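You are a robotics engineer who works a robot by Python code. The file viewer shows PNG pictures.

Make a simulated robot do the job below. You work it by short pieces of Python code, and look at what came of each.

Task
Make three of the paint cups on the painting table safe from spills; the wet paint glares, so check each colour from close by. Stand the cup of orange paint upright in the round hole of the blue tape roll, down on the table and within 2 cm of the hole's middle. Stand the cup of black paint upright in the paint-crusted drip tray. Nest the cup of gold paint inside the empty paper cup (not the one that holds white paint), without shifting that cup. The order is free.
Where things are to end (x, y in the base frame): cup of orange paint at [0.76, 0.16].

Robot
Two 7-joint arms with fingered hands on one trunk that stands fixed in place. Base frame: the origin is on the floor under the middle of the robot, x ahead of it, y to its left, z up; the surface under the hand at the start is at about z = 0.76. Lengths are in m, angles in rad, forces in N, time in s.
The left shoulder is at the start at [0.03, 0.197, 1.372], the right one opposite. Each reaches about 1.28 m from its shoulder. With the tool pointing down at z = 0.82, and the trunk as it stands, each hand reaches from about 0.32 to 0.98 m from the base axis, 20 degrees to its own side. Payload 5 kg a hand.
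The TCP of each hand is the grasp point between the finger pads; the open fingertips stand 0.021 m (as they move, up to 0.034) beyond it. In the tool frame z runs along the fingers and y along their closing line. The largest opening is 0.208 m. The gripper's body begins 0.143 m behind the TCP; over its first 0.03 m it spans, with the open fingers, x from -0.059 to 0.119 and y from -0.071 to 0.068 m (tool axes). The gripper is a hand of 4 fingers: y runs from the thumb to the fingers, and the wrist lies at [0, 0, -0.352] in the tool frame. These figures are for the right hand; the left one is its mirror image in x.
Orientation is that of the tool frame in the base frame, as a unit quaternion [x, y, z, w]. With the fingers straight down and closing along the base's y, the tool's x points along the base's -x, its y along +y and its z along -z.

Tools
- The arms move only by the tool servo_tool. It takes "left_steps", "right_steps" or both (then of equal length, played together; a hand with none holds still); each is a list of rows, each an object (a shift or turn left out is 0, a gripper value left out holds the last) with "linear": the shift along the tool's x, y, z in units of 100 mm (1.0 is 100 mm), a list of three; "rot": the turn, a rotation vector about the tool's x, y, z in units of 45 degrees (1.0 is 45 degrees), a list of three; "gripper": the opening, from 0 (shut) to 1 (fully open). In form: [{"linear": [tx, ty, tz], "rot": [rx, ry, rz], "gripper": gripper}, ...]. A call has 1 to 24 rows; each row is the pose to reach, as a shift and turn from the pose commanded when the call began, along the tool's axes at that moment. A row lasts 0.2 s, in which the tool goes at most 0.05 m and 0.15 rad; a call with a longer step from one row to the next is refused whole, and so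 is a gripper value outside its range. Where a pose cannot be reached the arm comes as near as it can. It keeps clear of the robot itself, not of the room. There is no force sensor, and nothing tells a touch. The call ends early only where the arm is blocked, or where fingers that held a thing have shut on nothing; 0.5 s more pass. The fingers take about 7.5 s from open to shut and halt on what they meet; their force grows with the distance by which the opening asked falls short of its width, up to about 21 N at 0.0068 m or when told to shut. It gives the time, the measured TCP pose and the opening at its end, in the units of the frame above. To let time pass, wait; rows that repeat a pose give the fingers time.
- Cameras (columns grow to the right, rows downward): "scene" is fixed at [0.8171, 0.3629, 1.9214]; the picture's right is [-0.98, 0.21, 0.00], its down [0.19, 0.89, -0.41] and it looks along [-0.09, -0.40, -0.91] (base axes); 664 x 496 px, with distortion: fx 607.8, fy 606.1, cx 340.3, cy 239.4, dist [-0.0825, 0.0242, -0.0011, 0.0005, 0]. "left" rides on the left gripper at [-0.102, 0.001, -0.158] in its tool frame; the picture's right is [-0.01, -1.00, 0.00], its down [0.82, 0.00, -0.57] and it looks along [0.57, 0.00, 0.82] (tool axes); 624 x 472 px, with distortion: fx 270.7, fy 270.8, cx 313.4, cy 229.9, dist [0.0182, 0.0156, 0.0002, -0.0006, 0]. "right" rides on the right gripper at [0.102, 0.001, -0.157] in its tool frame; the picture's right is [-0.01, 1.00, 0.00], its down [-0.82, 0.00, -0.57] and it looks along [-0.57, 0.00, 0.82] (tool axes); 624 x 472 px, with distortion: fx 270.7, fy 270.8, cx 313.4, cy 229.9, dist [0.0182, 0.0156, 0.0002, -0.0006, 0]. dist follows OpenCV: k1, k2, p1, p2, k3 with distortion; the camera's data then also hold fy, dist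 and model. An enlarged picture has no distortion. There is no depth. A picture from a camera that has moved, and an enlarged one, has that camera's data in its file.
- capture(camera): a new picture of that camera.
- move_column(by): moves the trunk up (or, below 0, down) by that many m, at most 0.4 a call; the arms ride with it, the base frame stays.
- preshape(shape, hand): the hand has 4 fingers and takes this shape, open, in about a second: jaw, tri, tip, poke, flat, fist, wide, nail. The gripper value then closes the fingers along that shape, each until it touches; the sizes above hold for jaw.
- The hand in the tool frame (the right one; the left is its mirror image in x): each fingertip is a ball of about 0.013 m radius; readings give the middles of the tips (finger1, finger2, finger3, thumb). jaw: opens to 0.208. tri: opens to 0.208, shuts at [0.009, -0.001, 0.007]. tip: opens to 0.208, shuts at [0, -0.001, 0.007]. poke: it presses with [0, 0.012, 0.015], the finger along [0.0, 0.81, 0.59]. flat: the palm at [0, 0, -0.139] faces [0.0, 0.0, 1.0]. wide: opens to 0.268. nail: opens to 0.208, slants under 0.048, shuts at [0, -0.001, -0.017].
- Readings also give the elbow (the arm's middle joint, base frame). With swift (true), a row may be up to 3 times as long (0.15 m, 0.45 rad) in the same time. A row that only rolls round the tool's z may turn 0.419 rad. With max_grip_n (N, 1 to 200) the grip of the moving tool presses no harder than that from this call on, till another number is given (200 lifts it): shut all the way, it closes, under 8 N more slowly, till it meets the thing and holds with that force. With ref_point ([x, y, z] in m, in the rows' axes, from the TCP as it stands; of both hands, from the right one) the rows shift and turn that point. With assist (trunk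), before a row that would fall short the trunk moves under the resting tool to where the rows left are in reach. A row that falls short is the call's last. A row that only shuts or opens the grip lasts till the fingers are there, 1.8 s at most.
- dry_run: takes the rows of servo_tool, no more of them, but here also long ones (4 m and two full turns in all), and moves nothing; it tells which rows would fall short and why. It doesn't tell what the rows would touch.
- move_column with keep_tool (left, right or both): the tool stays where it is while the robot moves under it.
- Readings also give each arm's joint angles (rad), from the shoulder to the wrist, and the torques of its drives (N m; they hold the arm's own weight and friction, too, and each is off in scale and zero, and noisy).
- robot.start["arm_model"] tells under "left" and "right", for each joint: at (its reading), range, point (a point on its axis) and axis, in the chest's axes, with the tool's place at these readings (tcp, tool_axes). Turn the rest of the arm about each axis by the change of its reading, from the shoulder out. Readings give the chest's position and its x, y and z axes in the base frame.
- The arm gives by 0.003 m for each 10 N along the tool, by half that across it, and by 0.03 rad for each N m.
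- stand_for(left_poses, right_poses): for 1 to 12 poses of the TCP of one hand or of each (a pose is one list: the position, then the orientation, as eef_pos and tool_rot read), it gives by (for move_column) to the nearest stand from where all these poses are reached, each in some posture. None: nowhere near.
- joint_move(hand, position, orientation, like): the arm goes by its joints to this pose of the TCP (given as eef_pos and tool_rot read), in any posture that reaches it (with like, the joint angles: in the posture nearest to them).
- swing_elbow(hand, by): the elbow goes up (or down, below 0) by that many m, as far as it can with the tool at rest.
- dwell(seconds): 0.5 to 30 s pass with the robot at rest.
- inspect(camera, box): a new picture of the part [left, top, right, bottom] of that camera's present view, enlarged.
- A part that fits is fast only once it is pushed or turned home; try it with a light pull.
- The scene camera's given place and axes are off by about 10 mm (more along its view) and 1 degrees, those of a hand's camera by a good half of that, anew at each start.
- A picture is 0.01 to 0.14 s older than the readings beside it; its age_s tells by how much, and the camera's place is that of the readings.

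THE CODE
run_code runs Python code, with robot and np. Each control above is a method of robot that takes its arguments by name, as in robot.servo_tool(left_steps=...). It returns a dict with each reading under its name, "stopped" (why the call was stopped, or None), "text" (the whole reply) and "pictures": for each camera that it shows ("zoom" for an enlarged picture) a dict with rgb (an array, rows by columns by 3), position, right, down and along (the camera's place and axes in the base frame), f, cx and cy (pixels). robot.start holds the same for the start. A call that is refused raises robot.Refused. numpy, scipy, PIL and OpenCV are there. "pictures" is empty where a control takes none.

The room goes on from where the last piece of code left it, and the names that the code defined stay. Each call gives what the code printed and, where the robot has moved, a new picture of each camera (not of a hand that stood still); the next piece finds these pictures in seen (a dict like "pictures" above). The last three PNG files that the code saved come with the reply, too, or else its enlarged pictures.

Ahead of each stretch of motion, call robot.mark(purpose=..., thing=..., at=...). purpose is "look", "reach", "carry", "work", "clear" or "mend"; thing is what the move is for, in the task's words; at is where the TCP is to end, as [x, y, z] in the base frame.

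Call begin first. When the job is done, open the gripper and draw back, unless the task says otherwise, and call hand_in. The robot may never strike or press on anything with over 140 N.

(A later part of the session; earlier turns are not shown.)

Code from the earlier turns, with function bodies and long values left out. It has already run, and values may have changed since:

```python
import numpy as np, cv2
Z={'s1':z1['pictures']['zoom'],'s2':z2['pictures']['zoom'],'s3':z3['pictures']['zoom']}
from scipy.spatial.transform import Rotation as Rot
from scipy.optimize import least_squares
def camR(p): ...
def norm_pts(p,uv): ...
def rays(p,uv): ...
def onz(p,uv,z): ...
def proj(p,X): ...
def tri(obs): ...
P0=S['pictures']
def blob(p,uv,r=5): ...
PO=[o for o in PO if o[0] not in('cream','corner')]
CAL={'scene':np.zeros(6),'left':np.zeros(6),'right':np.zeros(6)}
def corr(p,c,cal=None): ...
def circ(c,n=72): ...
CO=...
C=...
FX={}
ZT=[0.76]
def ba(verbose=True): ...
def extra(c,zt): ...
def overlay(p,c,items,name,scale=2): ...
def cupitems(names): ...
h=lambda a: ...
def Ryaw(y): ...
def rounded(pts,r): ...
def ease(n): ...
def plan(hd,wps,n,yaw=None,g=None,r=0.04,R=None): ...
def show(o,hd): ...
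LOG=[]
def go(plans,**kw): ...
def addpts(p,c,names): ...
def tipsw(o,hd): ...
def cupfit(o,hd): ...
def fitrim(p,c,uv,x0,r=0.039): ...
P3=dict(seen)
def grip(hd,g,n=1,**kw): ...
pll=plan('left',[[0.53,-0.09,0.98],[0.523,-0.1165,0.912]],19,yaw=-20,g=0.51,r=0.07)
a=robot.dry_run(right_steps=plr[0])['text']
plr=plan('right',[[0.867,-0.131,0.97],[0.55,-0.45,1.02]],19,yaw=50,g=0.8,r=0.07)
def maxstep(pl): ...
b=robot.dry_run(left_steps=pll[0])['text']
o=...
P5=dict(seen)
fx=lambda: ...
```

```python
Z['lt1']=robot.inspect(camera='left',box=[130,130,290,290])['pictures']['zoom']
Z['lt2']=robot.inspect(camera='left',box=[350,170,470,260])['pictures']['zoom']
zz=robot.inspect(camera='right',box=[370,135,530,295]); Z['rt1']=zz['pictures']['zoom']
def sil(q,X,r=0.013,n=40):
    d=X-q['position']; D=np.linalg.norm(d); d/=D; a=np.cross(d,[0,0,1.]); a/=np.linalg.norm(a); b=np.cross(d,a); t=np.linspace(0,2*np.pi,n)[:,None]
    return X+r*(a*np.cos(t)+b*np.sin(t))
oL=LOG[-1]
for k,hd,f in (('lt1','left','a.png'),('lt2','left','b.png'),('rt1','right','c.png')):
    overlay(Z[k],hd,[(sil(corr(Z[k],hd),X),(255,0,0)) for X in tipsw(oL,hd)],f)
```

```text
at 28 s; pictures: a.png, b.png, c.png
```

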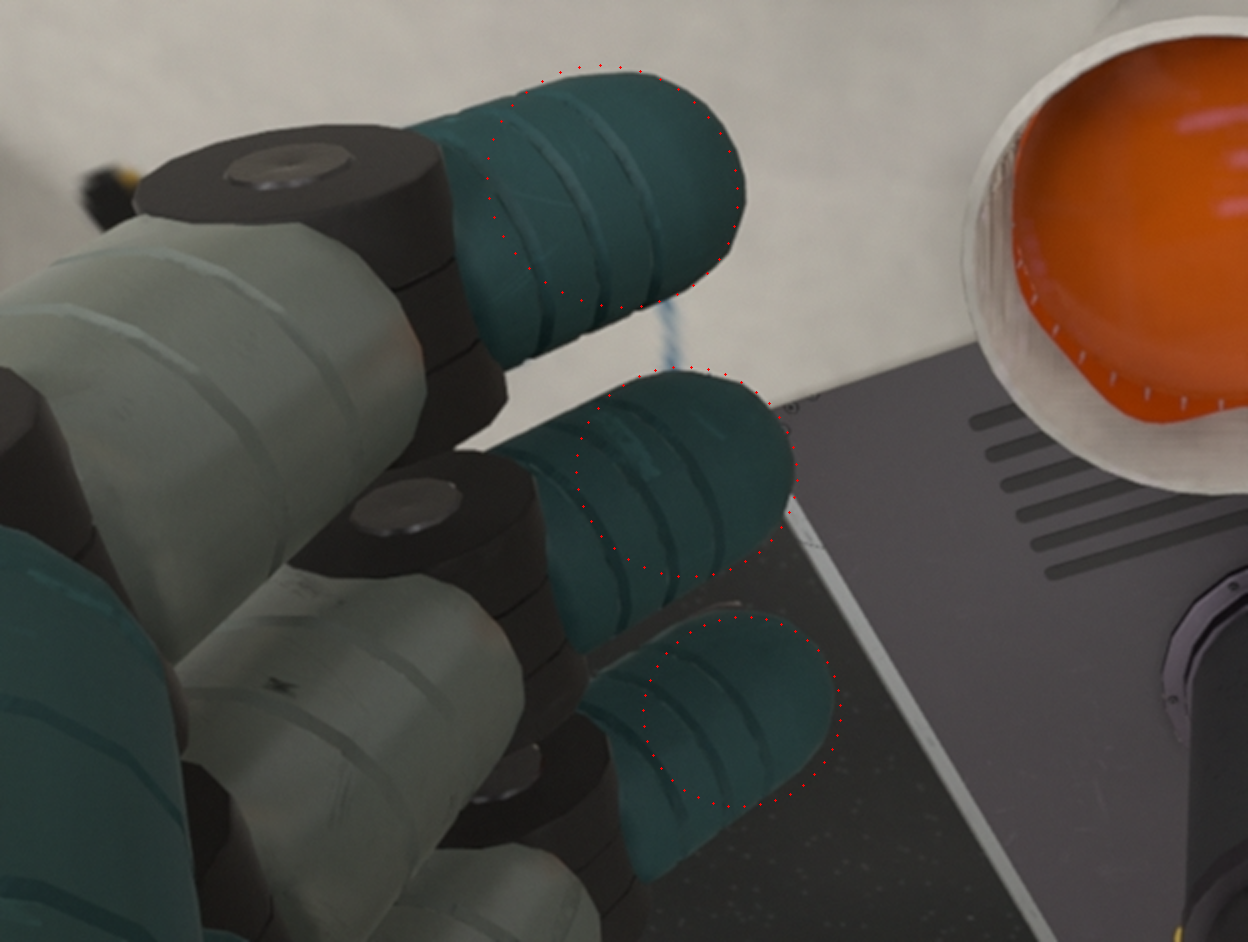

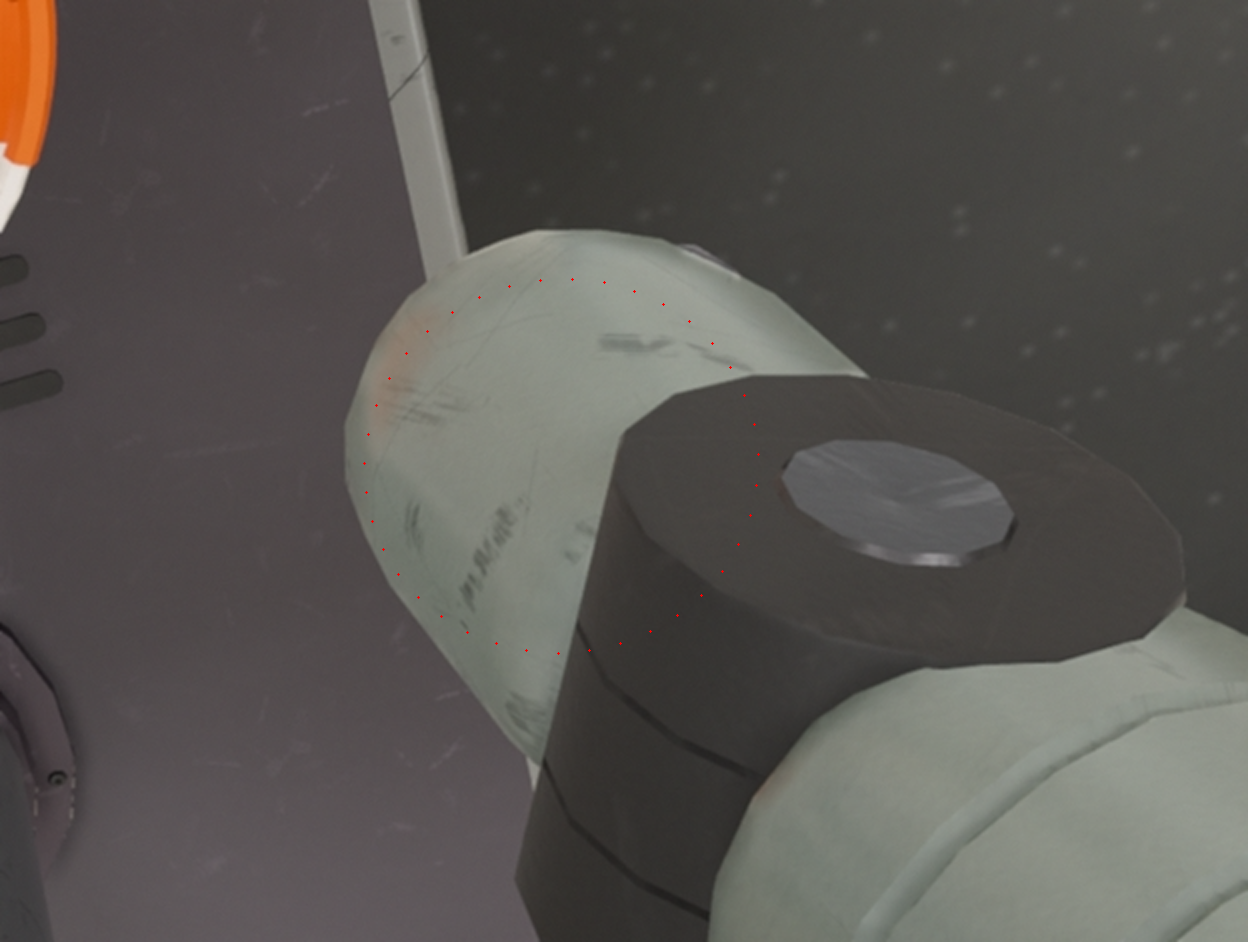

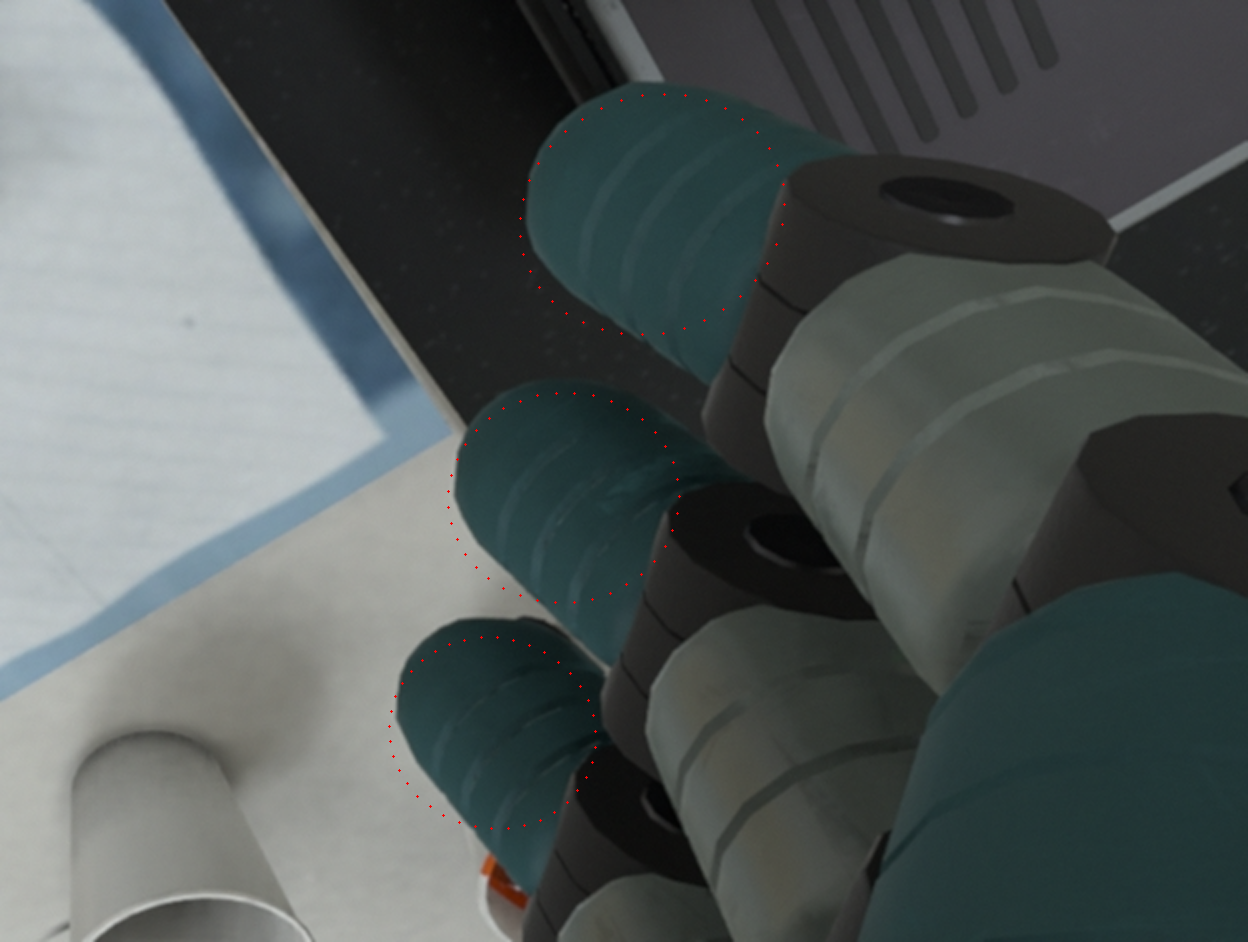

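```python
TO=[]
for k,hd,offs in (('lt1','left',[(3,2),(-2,1),(-3,-7)]),('rt1','right',[(2,-13),(3,-14),(2,-18)])):
    q=corr(Z[k],hd)
    for X,d in zip(tipsw(oL,hd),offs): TO.append((hd,Z[k],X,proj(q,X)[0]+np.array(d)/2))
X=tipsw(oL,'left')[3]; TO.append(('left',Z['lt2'],X,proj(corr(Z['lt2'],'left'),X)[0]+np.array([5,-20])/2))
PN={}
key=lambda p,c:(c,)+tuple(np.round(p['position'],4))
def corr(p,c,cal=None,pn=True):
    k=CAL[c]+(PN.get(key(p,c),np.zeros(6)) if pn else 0); R=camR(p); q=dict(p)
    q['position']=np.array(p['position'])+R@k[:3]; R2=R@Rot.from_rotvec(k[3:]).as_matrix()
    q['right'],q['down'],q['along']=R2.T; return q
def ba(verbose=True):
    fn=sorted({o[0] for o in PO}); cn=sorted({o[0] for o in CO}); cams=['scene','left','right']
    ks=sorted({key(o[2],o[1]) for o in PO+CO})
    for n,c,p,uv,s in PO:
        if n not in FX: FX[n]=onz(corr(p,c),uv,ZT[0])[0,:2]
    x0=np.r_[np.concatenate([CAL[c] for c in cams]),ZT[0],np.concatenate([FX[n] for n in fn]),np.concatenate([C[n] for n in cn]),np.concatenate([PN.get(k,np.zeros(6)) for k in ks])]
    b=19+2*len(fn); b2=b+4*len(cn)
    pics={key(o[2],o[1]):o[2] for o in PO+CO}; O=np.array([pics[k]['position'] for k in ks]); RR=np.array([camR(pics[k]) for k in ks]); cj=[cams.index(k[0]) for k in ks]
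    po=[(fn.index(n),ks.index(key(p,c)),norm_pts(p,uv)[0],s/p['f']) for n,c,p,uv,s in PO]
    co=[(cn.index(n),ks.index(key(p,c)),norm_pts(p,uv),s/p['f']) for n,c,p,uv,s in CO]
    to=[(cams.index(c),(X-p['position'])@camR(p),norm_pts(p,uv)[0]) for c,p,X,uv in TO]
    sg=np.r_[[.008,.008,.014,.012,.012,.012],[.004,.004,.006,.007,.007,.007]*2]
    sp=np.concatenate([[1e-4]*6 if k[0]=='scene' else [.0008]*3+[.004]*3 for k in ks])
    def res(x):
        K=x[:18].reshape(3,6); zt=x[18]; KK=K[cj]+x[b2:].reshape(-1,6)
        R2=RR@Rot.from_rotvec(KK[:,3:]).as_matrix(); O2=O+np.einsum('nij,nj->ni',RR,KK[:,:3])
        f=x[19:b].reshape(-1,2); cc=x[b:b2].reshape(-1,4)
        r=[x[:18]/sg,[(zt-0.76)/0.004]]
        for i,j,n,s in po:
            q=(np.array([f[i,0],f[i,1],zt])-O2[j])@R2[j]; r.append((q[:2]/q[2]-n)/s)
        for i,j,n,s in co:
            c=cc[i]
            def g(nn):
                d=nn@R2[j][:,:2].T+R2[j][:,2]; X=O2[j]+d*((c[2]-O2[j][2])/d[:,2])[:,None]
                return np.hypot(X[:,0]-c[0],X[:,1]-c[1])-c[3]
            g0=g(n); gr=np.hypot(g(n+[1e-4,0])-g0,g(n+[0,1e-4])-g0)/1e-4
            r.append(g0/gr/s)
        RK=Rot.from_rotvec(K[:,3:]).as_matrix()
        for j,X,n in to:
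            q=(X-K[j,:3])@RK[j]; r.append((q[:2]/q[2]-n)/0.004)
        r.append(extra(dict(zip(cn,cc)),zt)); r.append(x[b2:]/sp)
        return np.concatenate(r)
    sol=least_squares(res,x0,loss='soft_l1',f_scale=2,x_scale=0.005,max_nfev=25); x=sol.x
    sd=np.sqrt(np.diag(np.linalg.pinv(sol.jac.T@sol.jac)))
    for j,c in enumerate(cams):
        CAL[c]=x[6*j:6*j+6]
        if verbose: print(c,CAL[c],'sd',sd[6*j:6*j+6])
    ZT[0]=x[18]; print('zt',x[18],sd[18],'rms',np.sqrt(np.mean(sol.fun**2)),'max',np.abs(sol.fun).max())
    for i,n in enumerate(fn): FX[n]=x[19+2*i:21+2*i]
    for i,k in enumerate(ks): PN[k]=x[b2+6*i:b2+6*i+6]
    for i,n in enumerate(cn):
        C[n]=x[b+4*i:b+4*i+4]; print(n,C[n],'sd',sd[b+4*i:b+4*i+4])
    for k,o in enumerate(PO):
        e=sol.fun[19+2*k:21+2*k]
        if np.abs(e).max()>2.5: print('  bad',k,o[0],o[1],e)
def addm(p,c,d):
    for n,(u,v,r) in d.items(): PO.append((n,c,p,blob(p,h((u,v)),r),0.5))
addm(P5['left'],'left',dict(teal2=(96,46,13),obig=(289,118,11),tealdot=(316,163,6),osmall=(278,187,6)))
addm(P0['left'],'left',dict(obig=(883,164,6)))
addm(P3['right'],'right',dict(obig=(1210,168,13),teal2=(1146,344,10),goldblob=(632,616,20)))
addm(P5['scene'],'scene',dict(obig=(762,588,6),bigblue=(890,604,11)))
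PO.append(('bdot','scene',Z['s6'],h((772,219)),1.5))
CO.append(('orange','left',Z['l3'],h([(252,480),(615,812),(610,138),(325,685),(900,672),(950,580),(275,594),(370,228),(742,162)]),2))
CO.append(('empty','left',P5['left'],h([(497,2),(620,124),(735,2),(545,90),(695,86)]),1))
CO.append(('gold','scene',Z['s6'],h([(334,280),(520,100),(540,482),(696,390),(398,428),(385,156),(622,133)]),1.2))
ba()
```

```text
scene [ 0.0059  0.0022 -0.008  -0.012  -0.0062 -0.0217] sd [0.0045 0.0045 0.003  0.0037 0.0038 0.0031]
left [ 0.0012  0.0009 -0.0044 -0.0009  0.0038  0.001 ] sd [0.0009 0.001  0.0011 0.0042 0.0035 0.0035]
right [ 0.004  -0.0006 -0.0045  0.0055 -0.0008  0.0006] sd [0.0009 0.0009 0.0012 0.0034 0.0034 0.0033]
zt 0.7597332061463528 0.0014380802033797456 rms 0.4971894948590354 max 2.2573865132663635
black [ 0.6606 -0.0203  0.8481  0.039 ] sd [0.0007 0.0009 0.0013 0.0002]
empty [ 0.6439 -0.1575  0.8471  0.0389] sd [0.0008 0.0009 0.0014 0.0002]
gold [0.6109 0.1502 0.8468 0.0392] sd [0.0011 0.0012 0.0031 0.0002]
orange [ 0.5231 -0.1172  0.8468  0.0393] sd [0.0008 0.0009 0.0014 0.0002]
tapei [0.7652 0.156  0.7858 0.0377] sd [0.001  0.0016 0.0074 0.0004]
tapeo [0.7653 0.1559 0.7859 0.0557] sd [0.001  0.0016 0.0074 0.0005]
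white [0.5811 0.2501 0.8476 0.039 ] sd [0.0014 0.0012 0.003  0.0004]
at 28 s; pictures: none, as the robot has not moved
```

```python
robot.mark(purpose='reach',thing='cup of orange paint',at=[0.5242,-0.1153,0.841])
rows,end=plan('left',[[0.5242,-0.1153,0.841]],7,g=0.46)
rows+= [dict(rows[-1],gripper=0.0)]*3; end['g']=0.0
o=go({'left':(rows,end)},max_grip_n=5); cupfit(o,'left')
Z['l4']=robot.inspect(camera='left',box=[226,140,406,280])['pictures']['zoom']
```

```text
left t 32.3 stopped None pos [0.5227, -0.1152, 0.8427] cmd [ 0.5242 -0.1153  0.841 ] roterr [0.0007 0.0039 0.0013] w 0.0555
 tips [[-0.0368, 0.0278, 0.0076], [-0.0002, 0.0461, 0.008], [0.0368, 0.0272, 0.0082], [0.0003, -0.0497, 0.0052]]
 q [-0.595, 1.143, -0.175, 1.899, -0.485, 0.314, 2.208] tau [-11.34, -52.8, 4.33, -13.94, -0.05, 0.24, -0.27]
cup in tool [-0.0002 -0.002   0.0475] [-0.0004  0.0006 -0.0004  0.0001] world [ 0.5222 -0.1172  0.8357]
at 32 s; pictures: scene, left, 042_zoom.png
```

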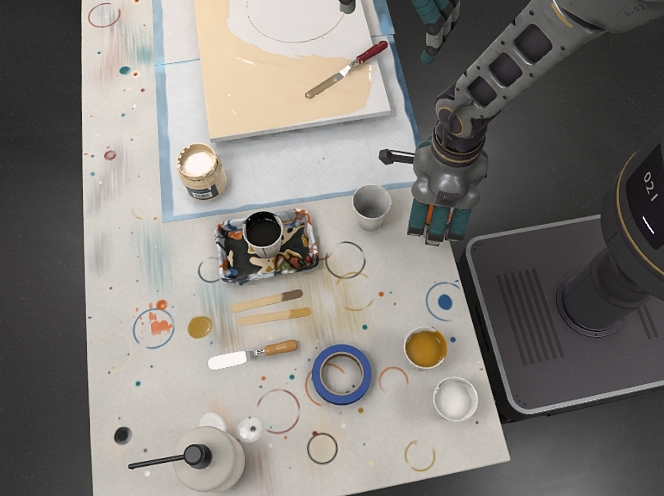

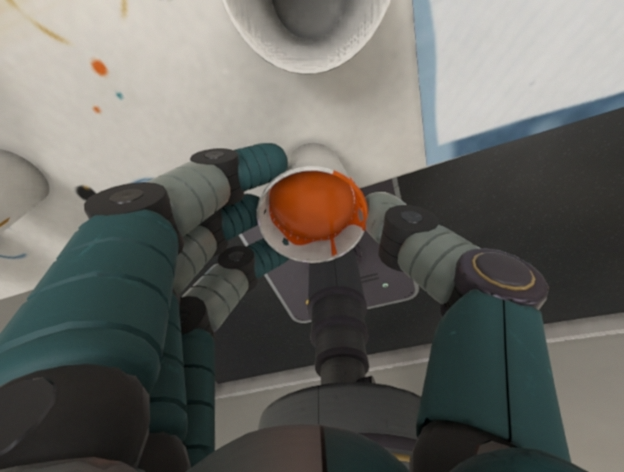

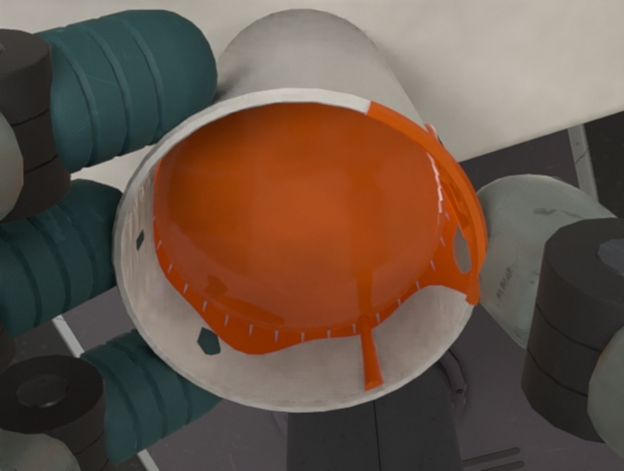

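```python
P6=dict(seen)
robot.mark(purpose='carry',thing='cup of orange paint',at=[0.766,0.158,0.841])
pl=plan('left',[[0.5242,-0.1153,0.95],[0.7662,0.158,0.95],[0.7662,0.158,0.878]],24,r=0.065,yaw=-35)
print(maxstep(pl)); b=robot.dry_run(left_steps=pl[0])['text']; print(b)
if b.startswith('every row'):
    o=go({'left':pl}); cupfit(o,'left')
    Z['l5']=robot.inspect(camera='left',box=[226,140,406,280])['pictures']['zoom']
    Z['l6']=robot.inspect(camera='left',box=[206,80,426,250])['pictures']['zoom']
    Z['r8']=robot.inspect(camera='right',box=[345,325,449,403])['pictures']['zoom']
```

```text
(np.float64(0.03185592115396655), np.float64(0.016782012038407106))
every row is in reach
left fingertips at the last pose, as now bent (base frame): [[0.811, 0.159, 0.871], [0.791, 0.195, 0.871], [0.75, 0.201, 0.871], [0.736, 0.117, 0.873]]
left t 37.6 stopped None pos [0.7642, 0.1582, 0.8784] cmd [0.7662 0.158  0.878 ] roterr [0.0031 0.0032 0.0059] w 0.0541
 tips [[-0.0374, 0.0271, 0.0082], [-0.0002, 0.0438, 0.0083], [0.037, 0.026, 0.0085], [-0.0003, -0.0488, 0.0055]]
 q [0.007, 1.065, -0.012, 1.459, -0.557, 0.688, 1.4] tau [-15.81, -63.23, 10.87, -20.97, -0.03, 0.29, -0.26]
cup in tool [-0.0006 -0.0023  0.0467] [ 0.0004 -0.0006  0.0004 -0.0001] world [0.7634 0.156  0.8714]
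at 38 s; pictures: scene, left, 046_zoom.png, 047_zoom.png, 048_zoom.png
```

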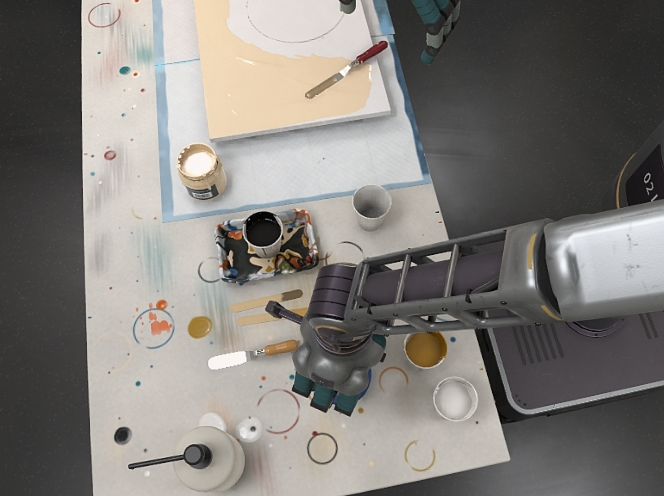

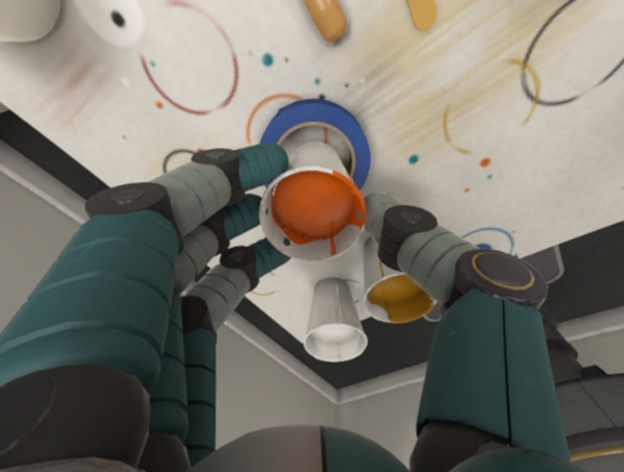

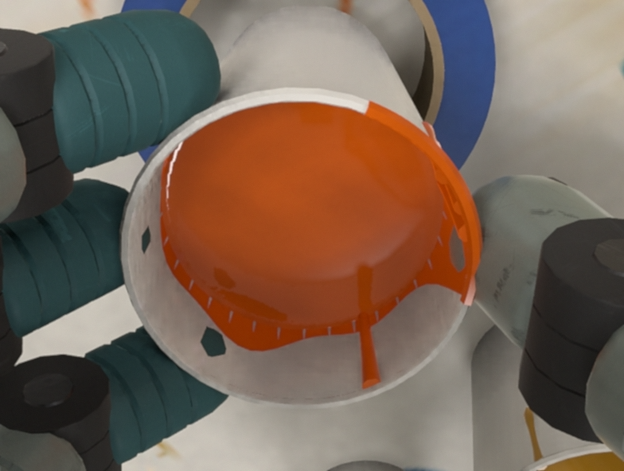

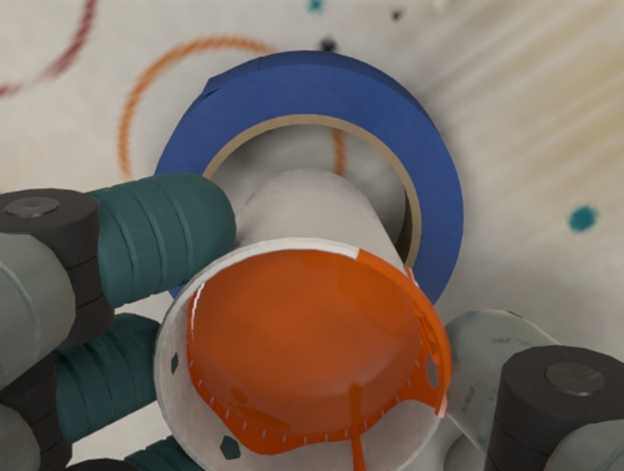

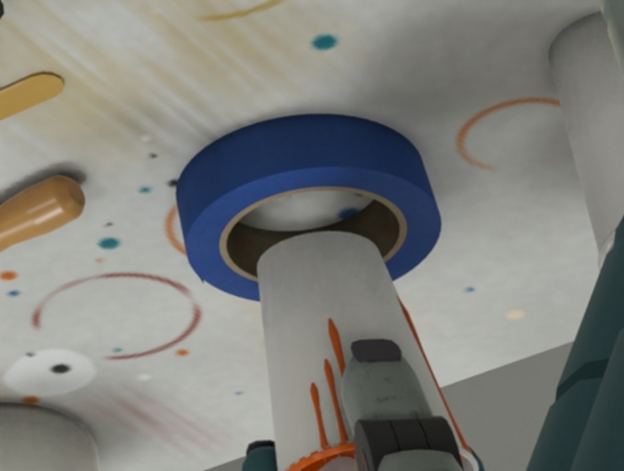

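```python
P7=dict(seen)
def fitxy(p,c,uv,x0,z,r):
    q=corr(p,c); X=onz(q,uv,z)[:,:2]
    s=least_squares(lambda x:np.linalg.norm(X-x,axis=1)-r,x0[:2]); return s.x,s.fun
t=fitxy(Z['l6'],'left',[(305,123),(213,180),(412,225),(380,151),(250,139)],C['tapei'],0.786,0.0377)
f=fitxy(Z['l6'],'left',[(309,169),(270,182),(348,182),(365,200)],C['tapei'],0.7957,0.026)
print(t,f)
if np.linalg.norm(t[0]-f[0])<0.006:
    o=go({'left':plan('left',[[0.7667,0.158,0.8415]],6)}); cupfit(o,'left')
    Z['l7']=robot.inspect(camera='left',box=[226,120,406,260])['pictures']['zoom']
    robot.mark(purpose='clear',thing='cup of orange paint',at=[0.7667,0.158,0.8415])
    o=grip('left',0.5)
    Z['l8']=robot.inspect(camera='left',box=[226,120,406,260])['pictures']['zoom']
    Z['r9']=robot.inspect(camera='right',box=[345,325,449,403])['pictures']['zoom']
```

```text
(array([0.7658, 0.1549]), array([ 0.0002, -0.0007, -0.0006,  0.0001,  0.0001])) (array([0.7654, 0.1553]), array([ 0.0007, -0.0006,  0.0002, -0.0006]))
left t 39.3 stopped None pos [0.7649, 0.1585, 0.8426] cmd [0.7667 0.158  0.8415] roterr [0.0025 0.0013 0.0059] w 0.0542
 tips [[-0.0374, 0.0271, 0.0082], [-0.0002, 0.0438, 0.0083], [0.037, 0.026, 0.0085], [0.0, -0.0491, 0.0055]]
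 q [0.014, 1.122, -0.026, 1.431, -0.559, 0.653, 1.398] tau [-15.49, -61.84, 9.04, -19.27, -0.15, 0.36, -0.18]
cup in tool [-0.0006 -0.0024  0.0468] [ 0.0004 -0.0006  0.0004 -0.0001] world [0.764  0.1562 0.8356]
left t 41.1 stopped None pos [0.7654, 0.1585, 0.843] cmd [0.7667 0.158  0.8415] roterr [0.0025 0.0013 0.0059] w 0.1047
 tips [[-0.0372, 0.0636, 0.0093], [-0.0001, 0.0655, 0.008], [0.0374, 0.0646, 0.0093], [0.0007, -0.0688, 0.0061]]
 q [0.014, 1.124, -0.026, 1.429, -0.559, 0.654, 1.398] tau [-15.5, -60.84, 9.84, -19.69, -0.1, 0.19, -0.28]
at 41 s; pictures: scene, left, 051_zoom.png, 053_zoom.png, 054_zoom.png
```

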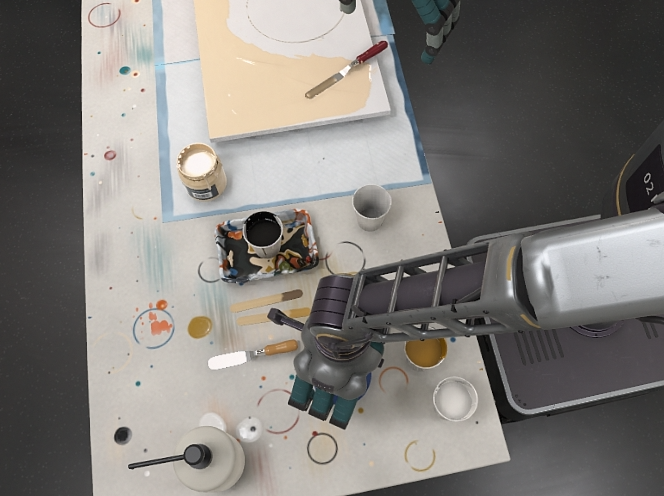

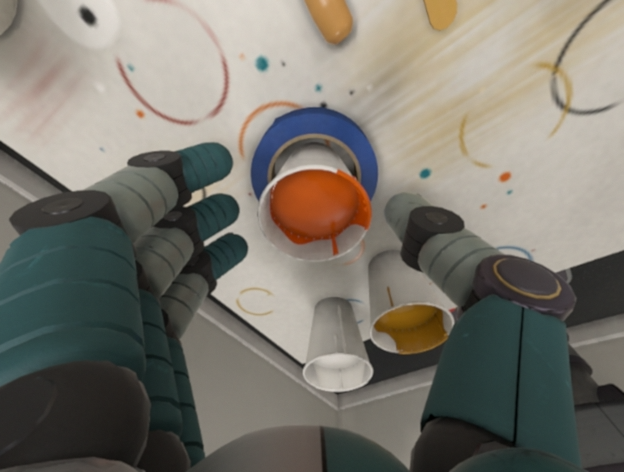

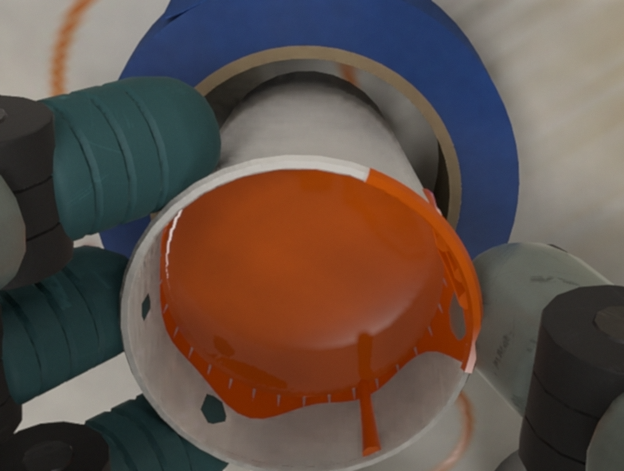

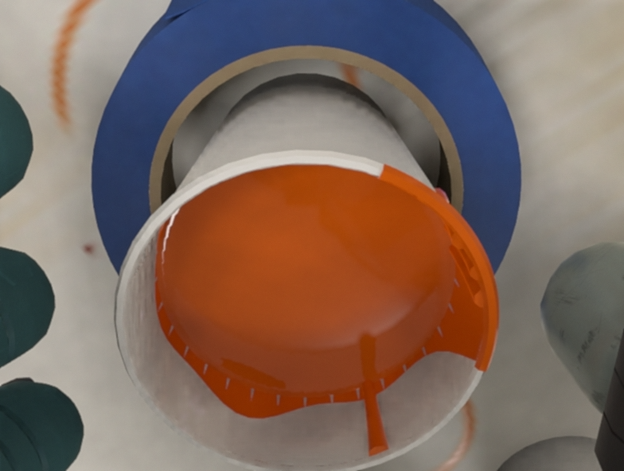

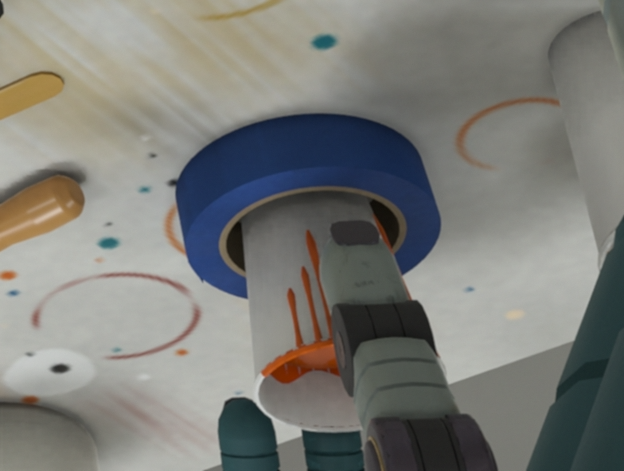

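```python
P8=dict(seen)
def totool(p,c,o,uv,xpl):
    O,D=rays(corr(p,c,pn=False),uv); Ri=Rot.from_quat(o[c+'_tool_rot']).inv(); O=Ri.apply(O-o[c+'_eef_pos']); D=Ri.apply(D)
    return O+D*((xpl-O[0])/D[:,0])[:,None]
for xp in (-0.050,-0.052,-0.054):
    print(xp,totool(Z['lt1'],'left',oL,h([(289,165),(134,195),(440,150)]),xp).tolist().__repr__()[:0],totool(Z['lt1'],'left',oL,h([(289,165),(134,195),(440,150)]),xp)[:,1:].ravel(),
      totool(Z['lt1'],'left',oL,h([(405,506)]),xp+0.037)[:,1:].ravel(),totool(P5['left'],'left',oL,h([(130,413)]),xp-0.001)[:,1:].ravel())
for xp in (-0.015,-0.017):
    print('thumb',totool(Z['lt2'],'left',oL,h([(898,498),(620,440),(1184,560)]),xp)[:,1:].ravel(),totool(P5['left'],'left',oL,h([(1052,555)]),xp-0.002)[:,1:].ravel())
print(fitrim(Z['l8'],'left',[(114,310),(305,150),(384,163),(476,372),(160,207),(170,425),(420,440)],[0.765,0.156,0.848]))
```

```text
-0.05  [ 0.0846 -0.0195  0.0947 -0.0271  0.0724 -0.0154] [ 0.0846 -0.0196] [ 0.0897 -0.0739]
-0.052  [ 0.0814 -0.0249  0.0911 -0.0322  0.0696 -0.021 ] [ 0.0827 -0.0228] [ 0.0862 -0.0774]
-0.054  [ 0.0781 -0.0304  0.0874 -0.0373  0.0668 -0.0266] [ 0.0808 -0.026 ] [ 0.0827 -0.0808]
thumb [-0.0765 -0.0239 -0.0622 -0.0175 -0.0903 -0.0304] [-0.0954 -0.0761]
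thumb [-0.0748 -0.0271 -0.0609 -0.0208 -0.0882 -0.0334] [-0.0932 -0.0781]
(array([0.7663, 0.156 , 0.8451]), array([ 0.    , -0.    ,  0.0003, -0.0006, -0.0002, -0.    ,  0.0005]))
at 41 s; pictures: none, as the robot has not moved
```

```python
robot.mark(purpose='reach',thing='cup of gold paint',at=[0.614,0.1505,0.843])
pl=plan('left',[[0.7667,0.158,0.92],[0.614,0.1505,0.92],[0.614,0.1505,0.887]],14,r=0.04,yaw=-75)
print(maxstep(pl)); b=robot.dry_run(left_steps=pl[0])['text']; print(b)
if b.startswith('every row'):
    o=go({'left':pl})
    Z['l9']=robot.inspect(camera='left',box=[226,116,406,256])['pictures']['zoom']
    overlay(Z['l9'],'left',cupitems(['gold'])+fx(),'b.png')
```

```text
(np.float64(0.02589041776834704), np.float64(0.07671776931843215))
every row is in reach
left fingertips at the last pose, as now bent (base frame): [[0.684, 0.131, 0.879], [0.676, 0.167, 0.88], [0.665, 0.202, 0.879], [0.546, 0.132, 0.883]]
left t 44.2 stopped None pos [0.6125, 0.1504, 0.8892] cmd [0.614  0.1505 0.887 ] roterr [0.0021 0.006  0.0064] w 0.1045
 tips [[-0.0372, 0.0636, 0.0093], [-0.0001, 0.0655, 0.008], [0.0374, 0.0646, 0.0093], [-0.0006, -0.0677, 0.006]]
 q [0.01, 0.885, 0.012, 1.93, -0.862, 0.482, 1.066] tau [-13.15, -49.86, 10.42, -13.73, -0.1, 0.06, -0.18]
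at 44 s; pictures: scene, left, b.png
```

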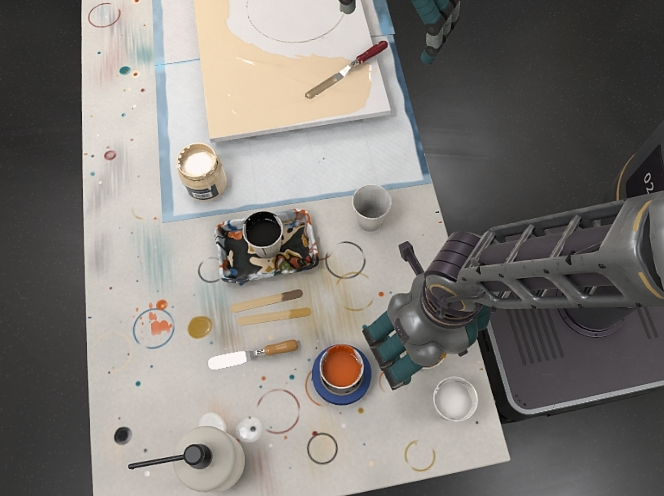

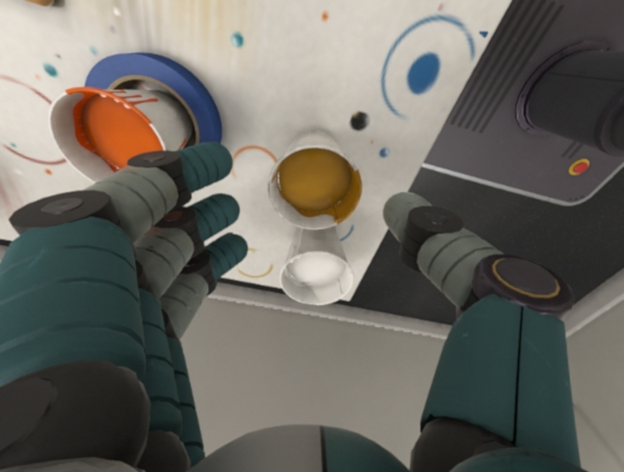

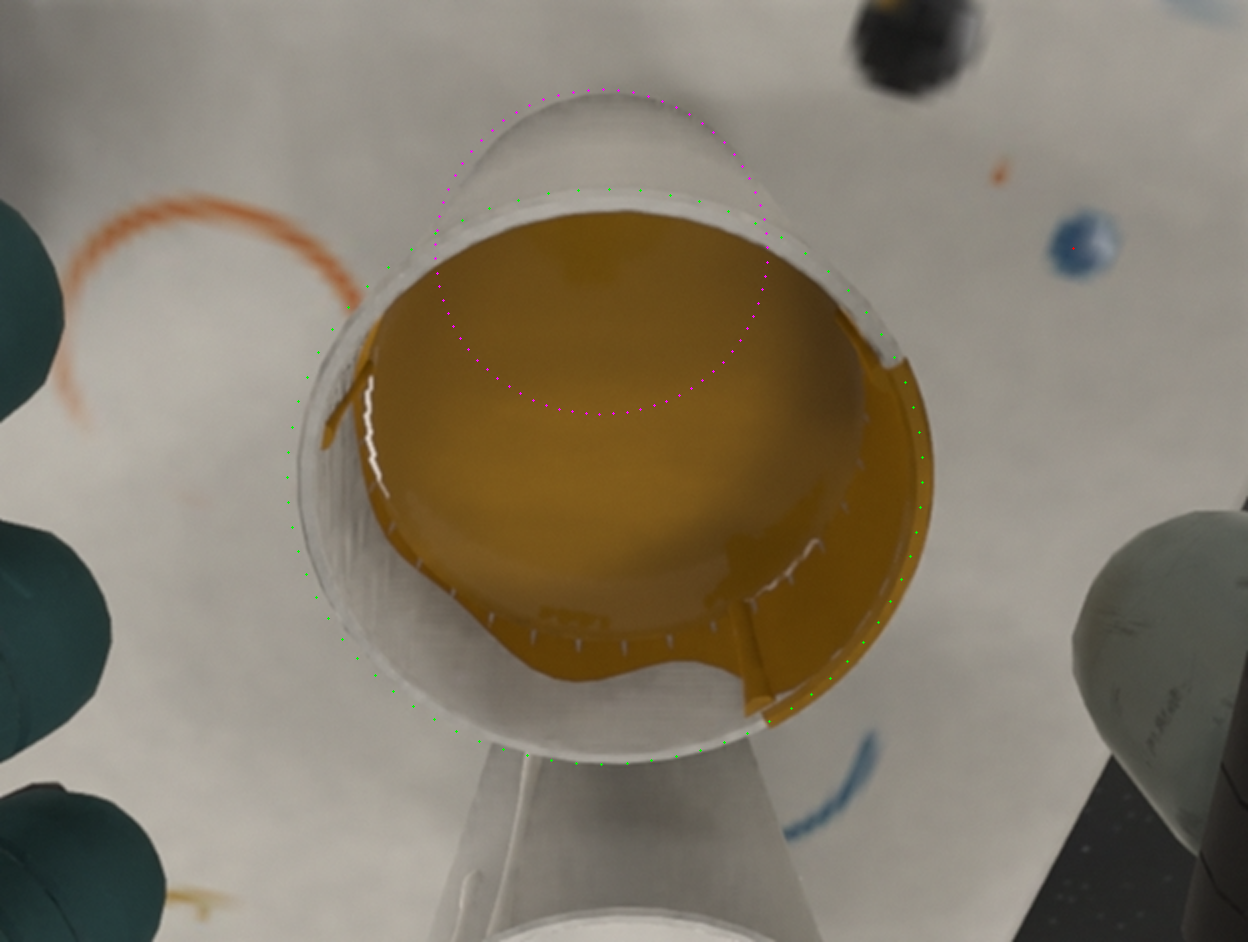

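```python
P9=dict(seen)
robot.mark(purpose='reach',thing='cup of gold paint',at=[0.6135,0.1505,0.843])
rows,end=plan('left',[[0.6135,0.1505,0.843]],5,g=0.46)
rows+= [dict(rows[-1],gripper=0.0)]*3; end['g']=0.0
o=go({'left':(rows,end)},max_grip_n=5); cupfit(o,'left'); oG=o
Z['l10']=robot.inspect(camera='left',box=[226,140,406,280])['pictures']['zoom']
Z['r10']=robot.inspect(camera='right',box=[315,250,435,340])['pictures']['zoom']
Z['s10']=robot.inspect(camera='scene',box=[316,165,428,249])['pictures']['zoom']
```

```text
left t 48.5 stopped None pos [0.6126, 0.1507, 0.8452] cmd [0.6135 0.1505 0.843 ] roterr [0.0021 0.006  0.0064] w 0.057
 tips [[-0.0369, 0.0255, 0.0077], [-0.0003, 0.0448, 0.0075], [0.0365, 0.0275, 0.0089], [-0.0008, -0.0524, 0.0055]]
 q [-0.005, 0.965, -0.038, 1.901, -0.89, 0.414, 1.096] tau [-13.68, -51.83, 9.17, -13.49, -0.09, 0.18, -0.22]
cup in tool [ 0.0006 -0.0041  0.0482] [-0.0004  0.0007 -0.0004  0.0001] world [0.6085 0.1502 0.8382]
at 49 s; pictures: scene, left, 061_zoom.png, 062_zoom.png, 063_zoom.png
```

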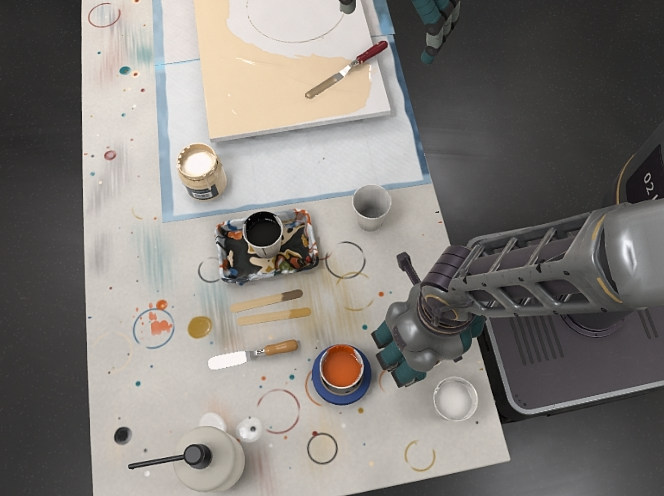

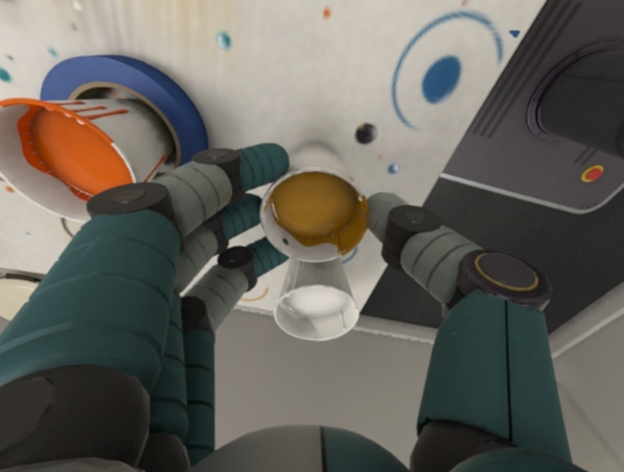

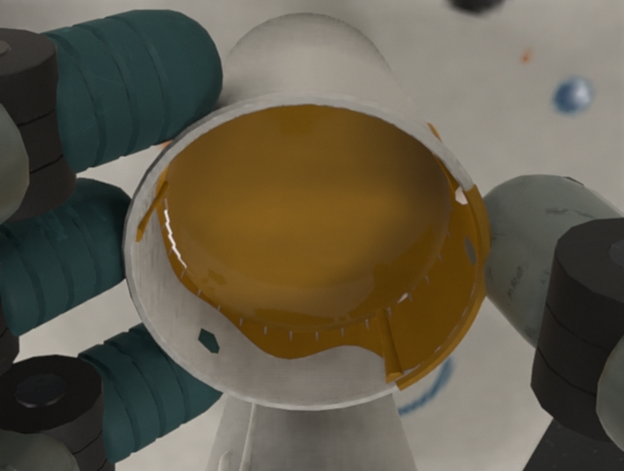

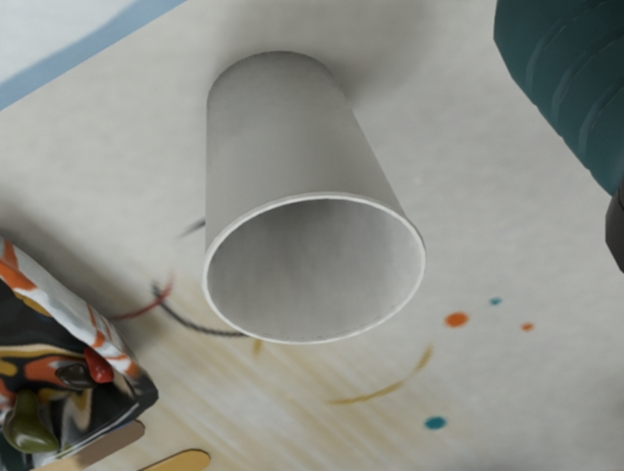

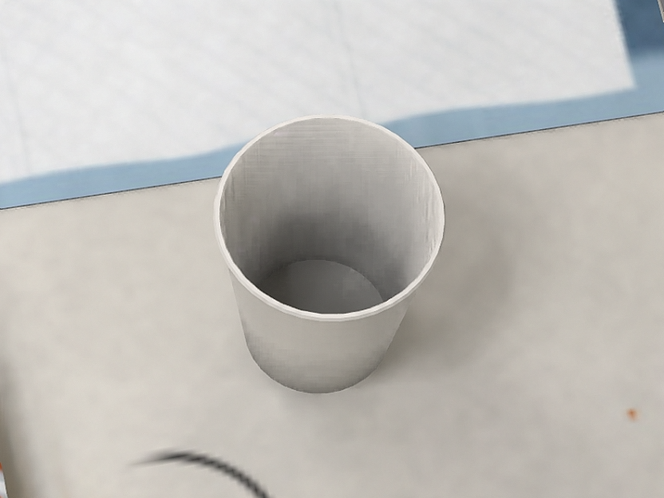

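```python
P10=dict(seen)
robot.mark(purpose='carry',thing='cup of gold paint',at=[0.648,-0.157,0.866])
pl=plan('left',[[0.6135,0.1505,0.975],[0.648,-0.157,0.975],[0.648,-0.157,0.943]],22,r=[0.07,0.035])
print(maxstep(pl)); b=robot.dry_run(left_steps=pl[0])['text']; print(b)
if b.startswith('every row'):
    o=go({'left':pl}); cupfit(o,'left')
    Z['l11']=robot.inspect(camera='left',box=[226,140,406,280])['pictures']['zoom']
    Z['l12']=robot.inspect(camera='left',box=[236,80,396,200])['pictures']['zoom']
    Z['r11']=robot.inspect(camera='right',box=[315,250,435,340])['pictures']['zoom']
```

```text
(np.float64(0.030375278819303714), np.float64(0.0))
every row is in reach
left fingertips at the last pose, as now bent (base frame): [[0.682, -0.187, 0.936], [0.691, -0.146, 0.936], [0.665, -0.115, 0.935], [0.597, -0.171, 0.939]]
left t 53.1 stopped None pos [0.6489, -0.158, 0.9434] cmd [ 0.648 -0.157  0.943] roterr [-0.0044  0.0008 -0.0008] w 0.0552
 tips [[-0.0372, 0.0252, 0.0083], [0.0002, 0.0439, 0.0079], [0.0366, 0.0272, 0.008], [0.0, -0.0509, 0.0054]]
 q [-0.347, 1.093, 0.162, 1.58, -0.698, 0.757, 1.278] tau [-14.51, -60.86, 13.8, -20.18, -0.08, 0.08, -0.16]
cup in tool [ 0.0005 -0.0035  0.0474] [-0.  0. -0.  0.] world [ 0.6454 -0.1584  0.9364]
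at 53 s; pictures: scene, left, 067_zoom.png, 068_zoom.png, 069_zoom.png
```

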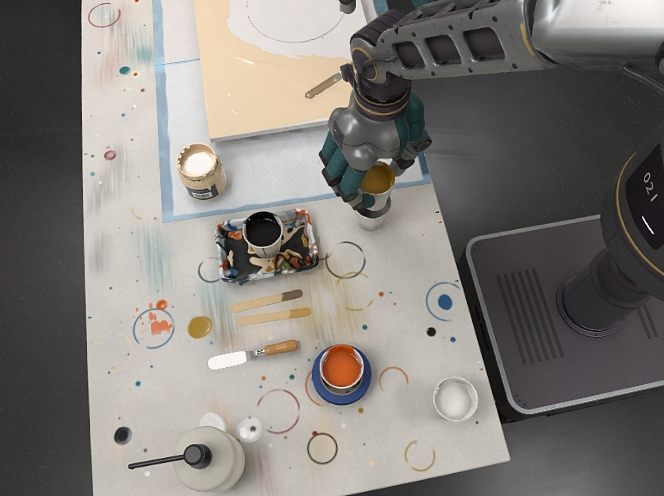

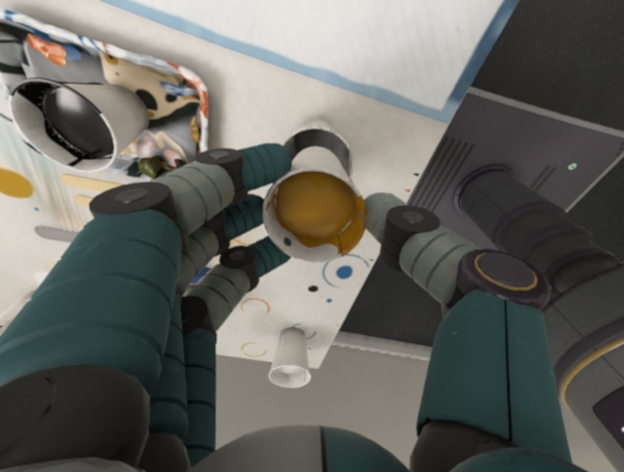

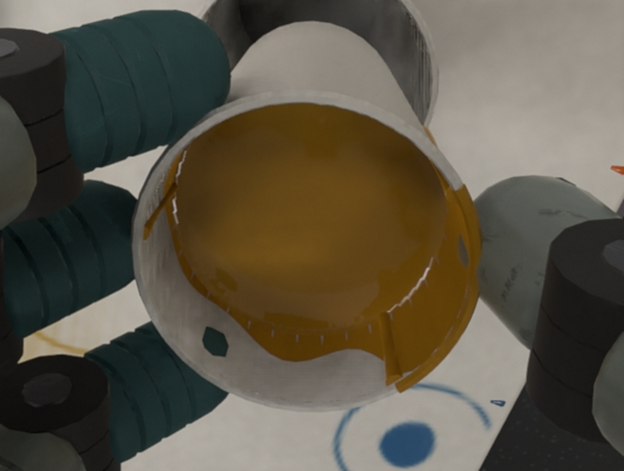

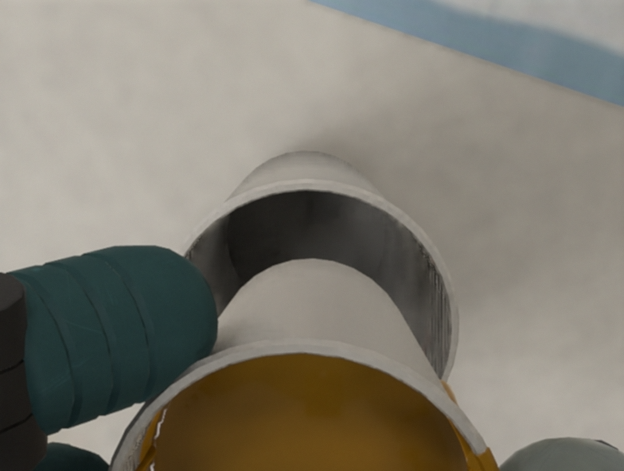

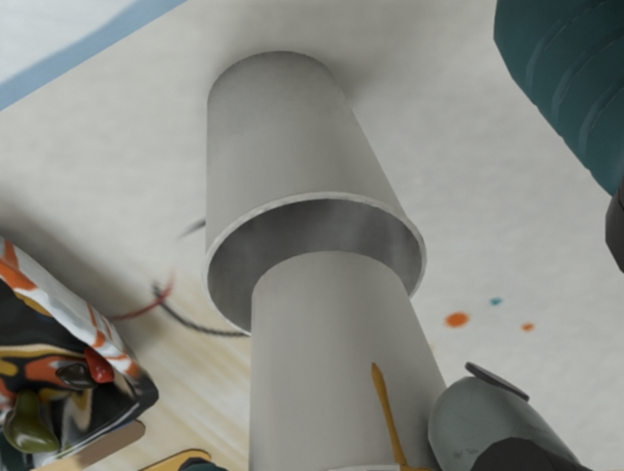

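```python
P11=dict(seen); oH=o
Z['s11']=robot.inspect(camera='scene',box=[316,152,428,236])['pictures']['zoom']
Z['r12']=robot.inspect(camera='right',box=[315,275,445,375])['pictures']['zoom']
# tie the resting right camera and this left picture into the fit
for n,uv in dict(obig=(456,320),tealdot=(495,301),osmall=(527,327),teal2=(434,423)).items(): PO.append((n,'right',Z['r10'],np.array(uv,float),1.5))
CO.append(('empty','right',Z['r10'],[(202,279),(426,257),(325,192),(300,344),(228,222),(400,214),(225,323),(396,311)],1.5))
CO.append(('empty','scene',Z['s10'],[(213,214),(445,220),(326,115),(333,322),(246,144),(410,144),(248,291),(414,291)],1.2))
CO.append(('empty','left',Z['l12'],[(312,180),(460,320),(189,242),(400,208),(440,256),(232,200)],1.5))
ba()
e=C['empty']; dz=oH['left_eef_pos'][2]-oG['left_eef_pos'][2]
it=[(circ(e),(0,255,0)),(circ([e[0],e[1],ZT[0],0.026]),(0,255,0)),(circ([e[0],e[1],ZT[0]+dz,0.026]),(255,0,255)),(circ([e[0],e[1],e[2]+dz,0.039]),(255,0,0))]
overlay(Z['s11'],'scene',it,'a.png'); overlay(Z['r12'],'right',it,'b.png'); overlay(Z['l11'],'left',it,'c.png')
```

```text
scene [ 0.0063  0.0024 -0.0093 -0.0119 -0.0067 -0.0236] sd [0.0044 0.0044 0.0027 0.0036 0.0037 0.0024]
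left [ 0.001   0.0006 -0.0045 -0.0022  0.0042 -0.0002] sd [0.0008 0.0009 0.0011 0.0041 0.0032 0.0032]
right [ 0.0042 -0.0002 -0.0041  0.0074 -0.0009 -0.0013] sd [0.0008 0.0008 0.0012 0.003  0.003  0.003 ]
zt 0.7588970422832904 0.0013557923663919482 rms 0.5408378229017916 max 2.320659020234086
black [ 0.6606 -0.0202  0.8476  0.0391] sd [0.0006 0.0008 0.0012 0.0002]
empty [ 0.6442 -0.1576  0.846   0.0391] sd [0.0006 0.0008 0.0012 0.0001]
gold [0.6104 0.1502 0.8462 0.0393] sd [0.001  0.0011 0.0031 0.0002]
orange [ 0.5231 -0.1175  0.8465  0.0394] sd [0.0007 0.0008 0.0013 0.0002]
tapei [0.765  0.1563 0.7849 0.0378] sd [0.001  0.0016 0.0074 0.0004]
tapeo [0.765  0.1563 0.7849 0.0558] sd [0.001  0.0016 0.0074 0.0005]
white [0.5805 0.2502 0.847  0.0391] sd [0.0013 0.0012 0.0029 0.0004]
at 53 s; pictures: a.png, b.png, c.png
```

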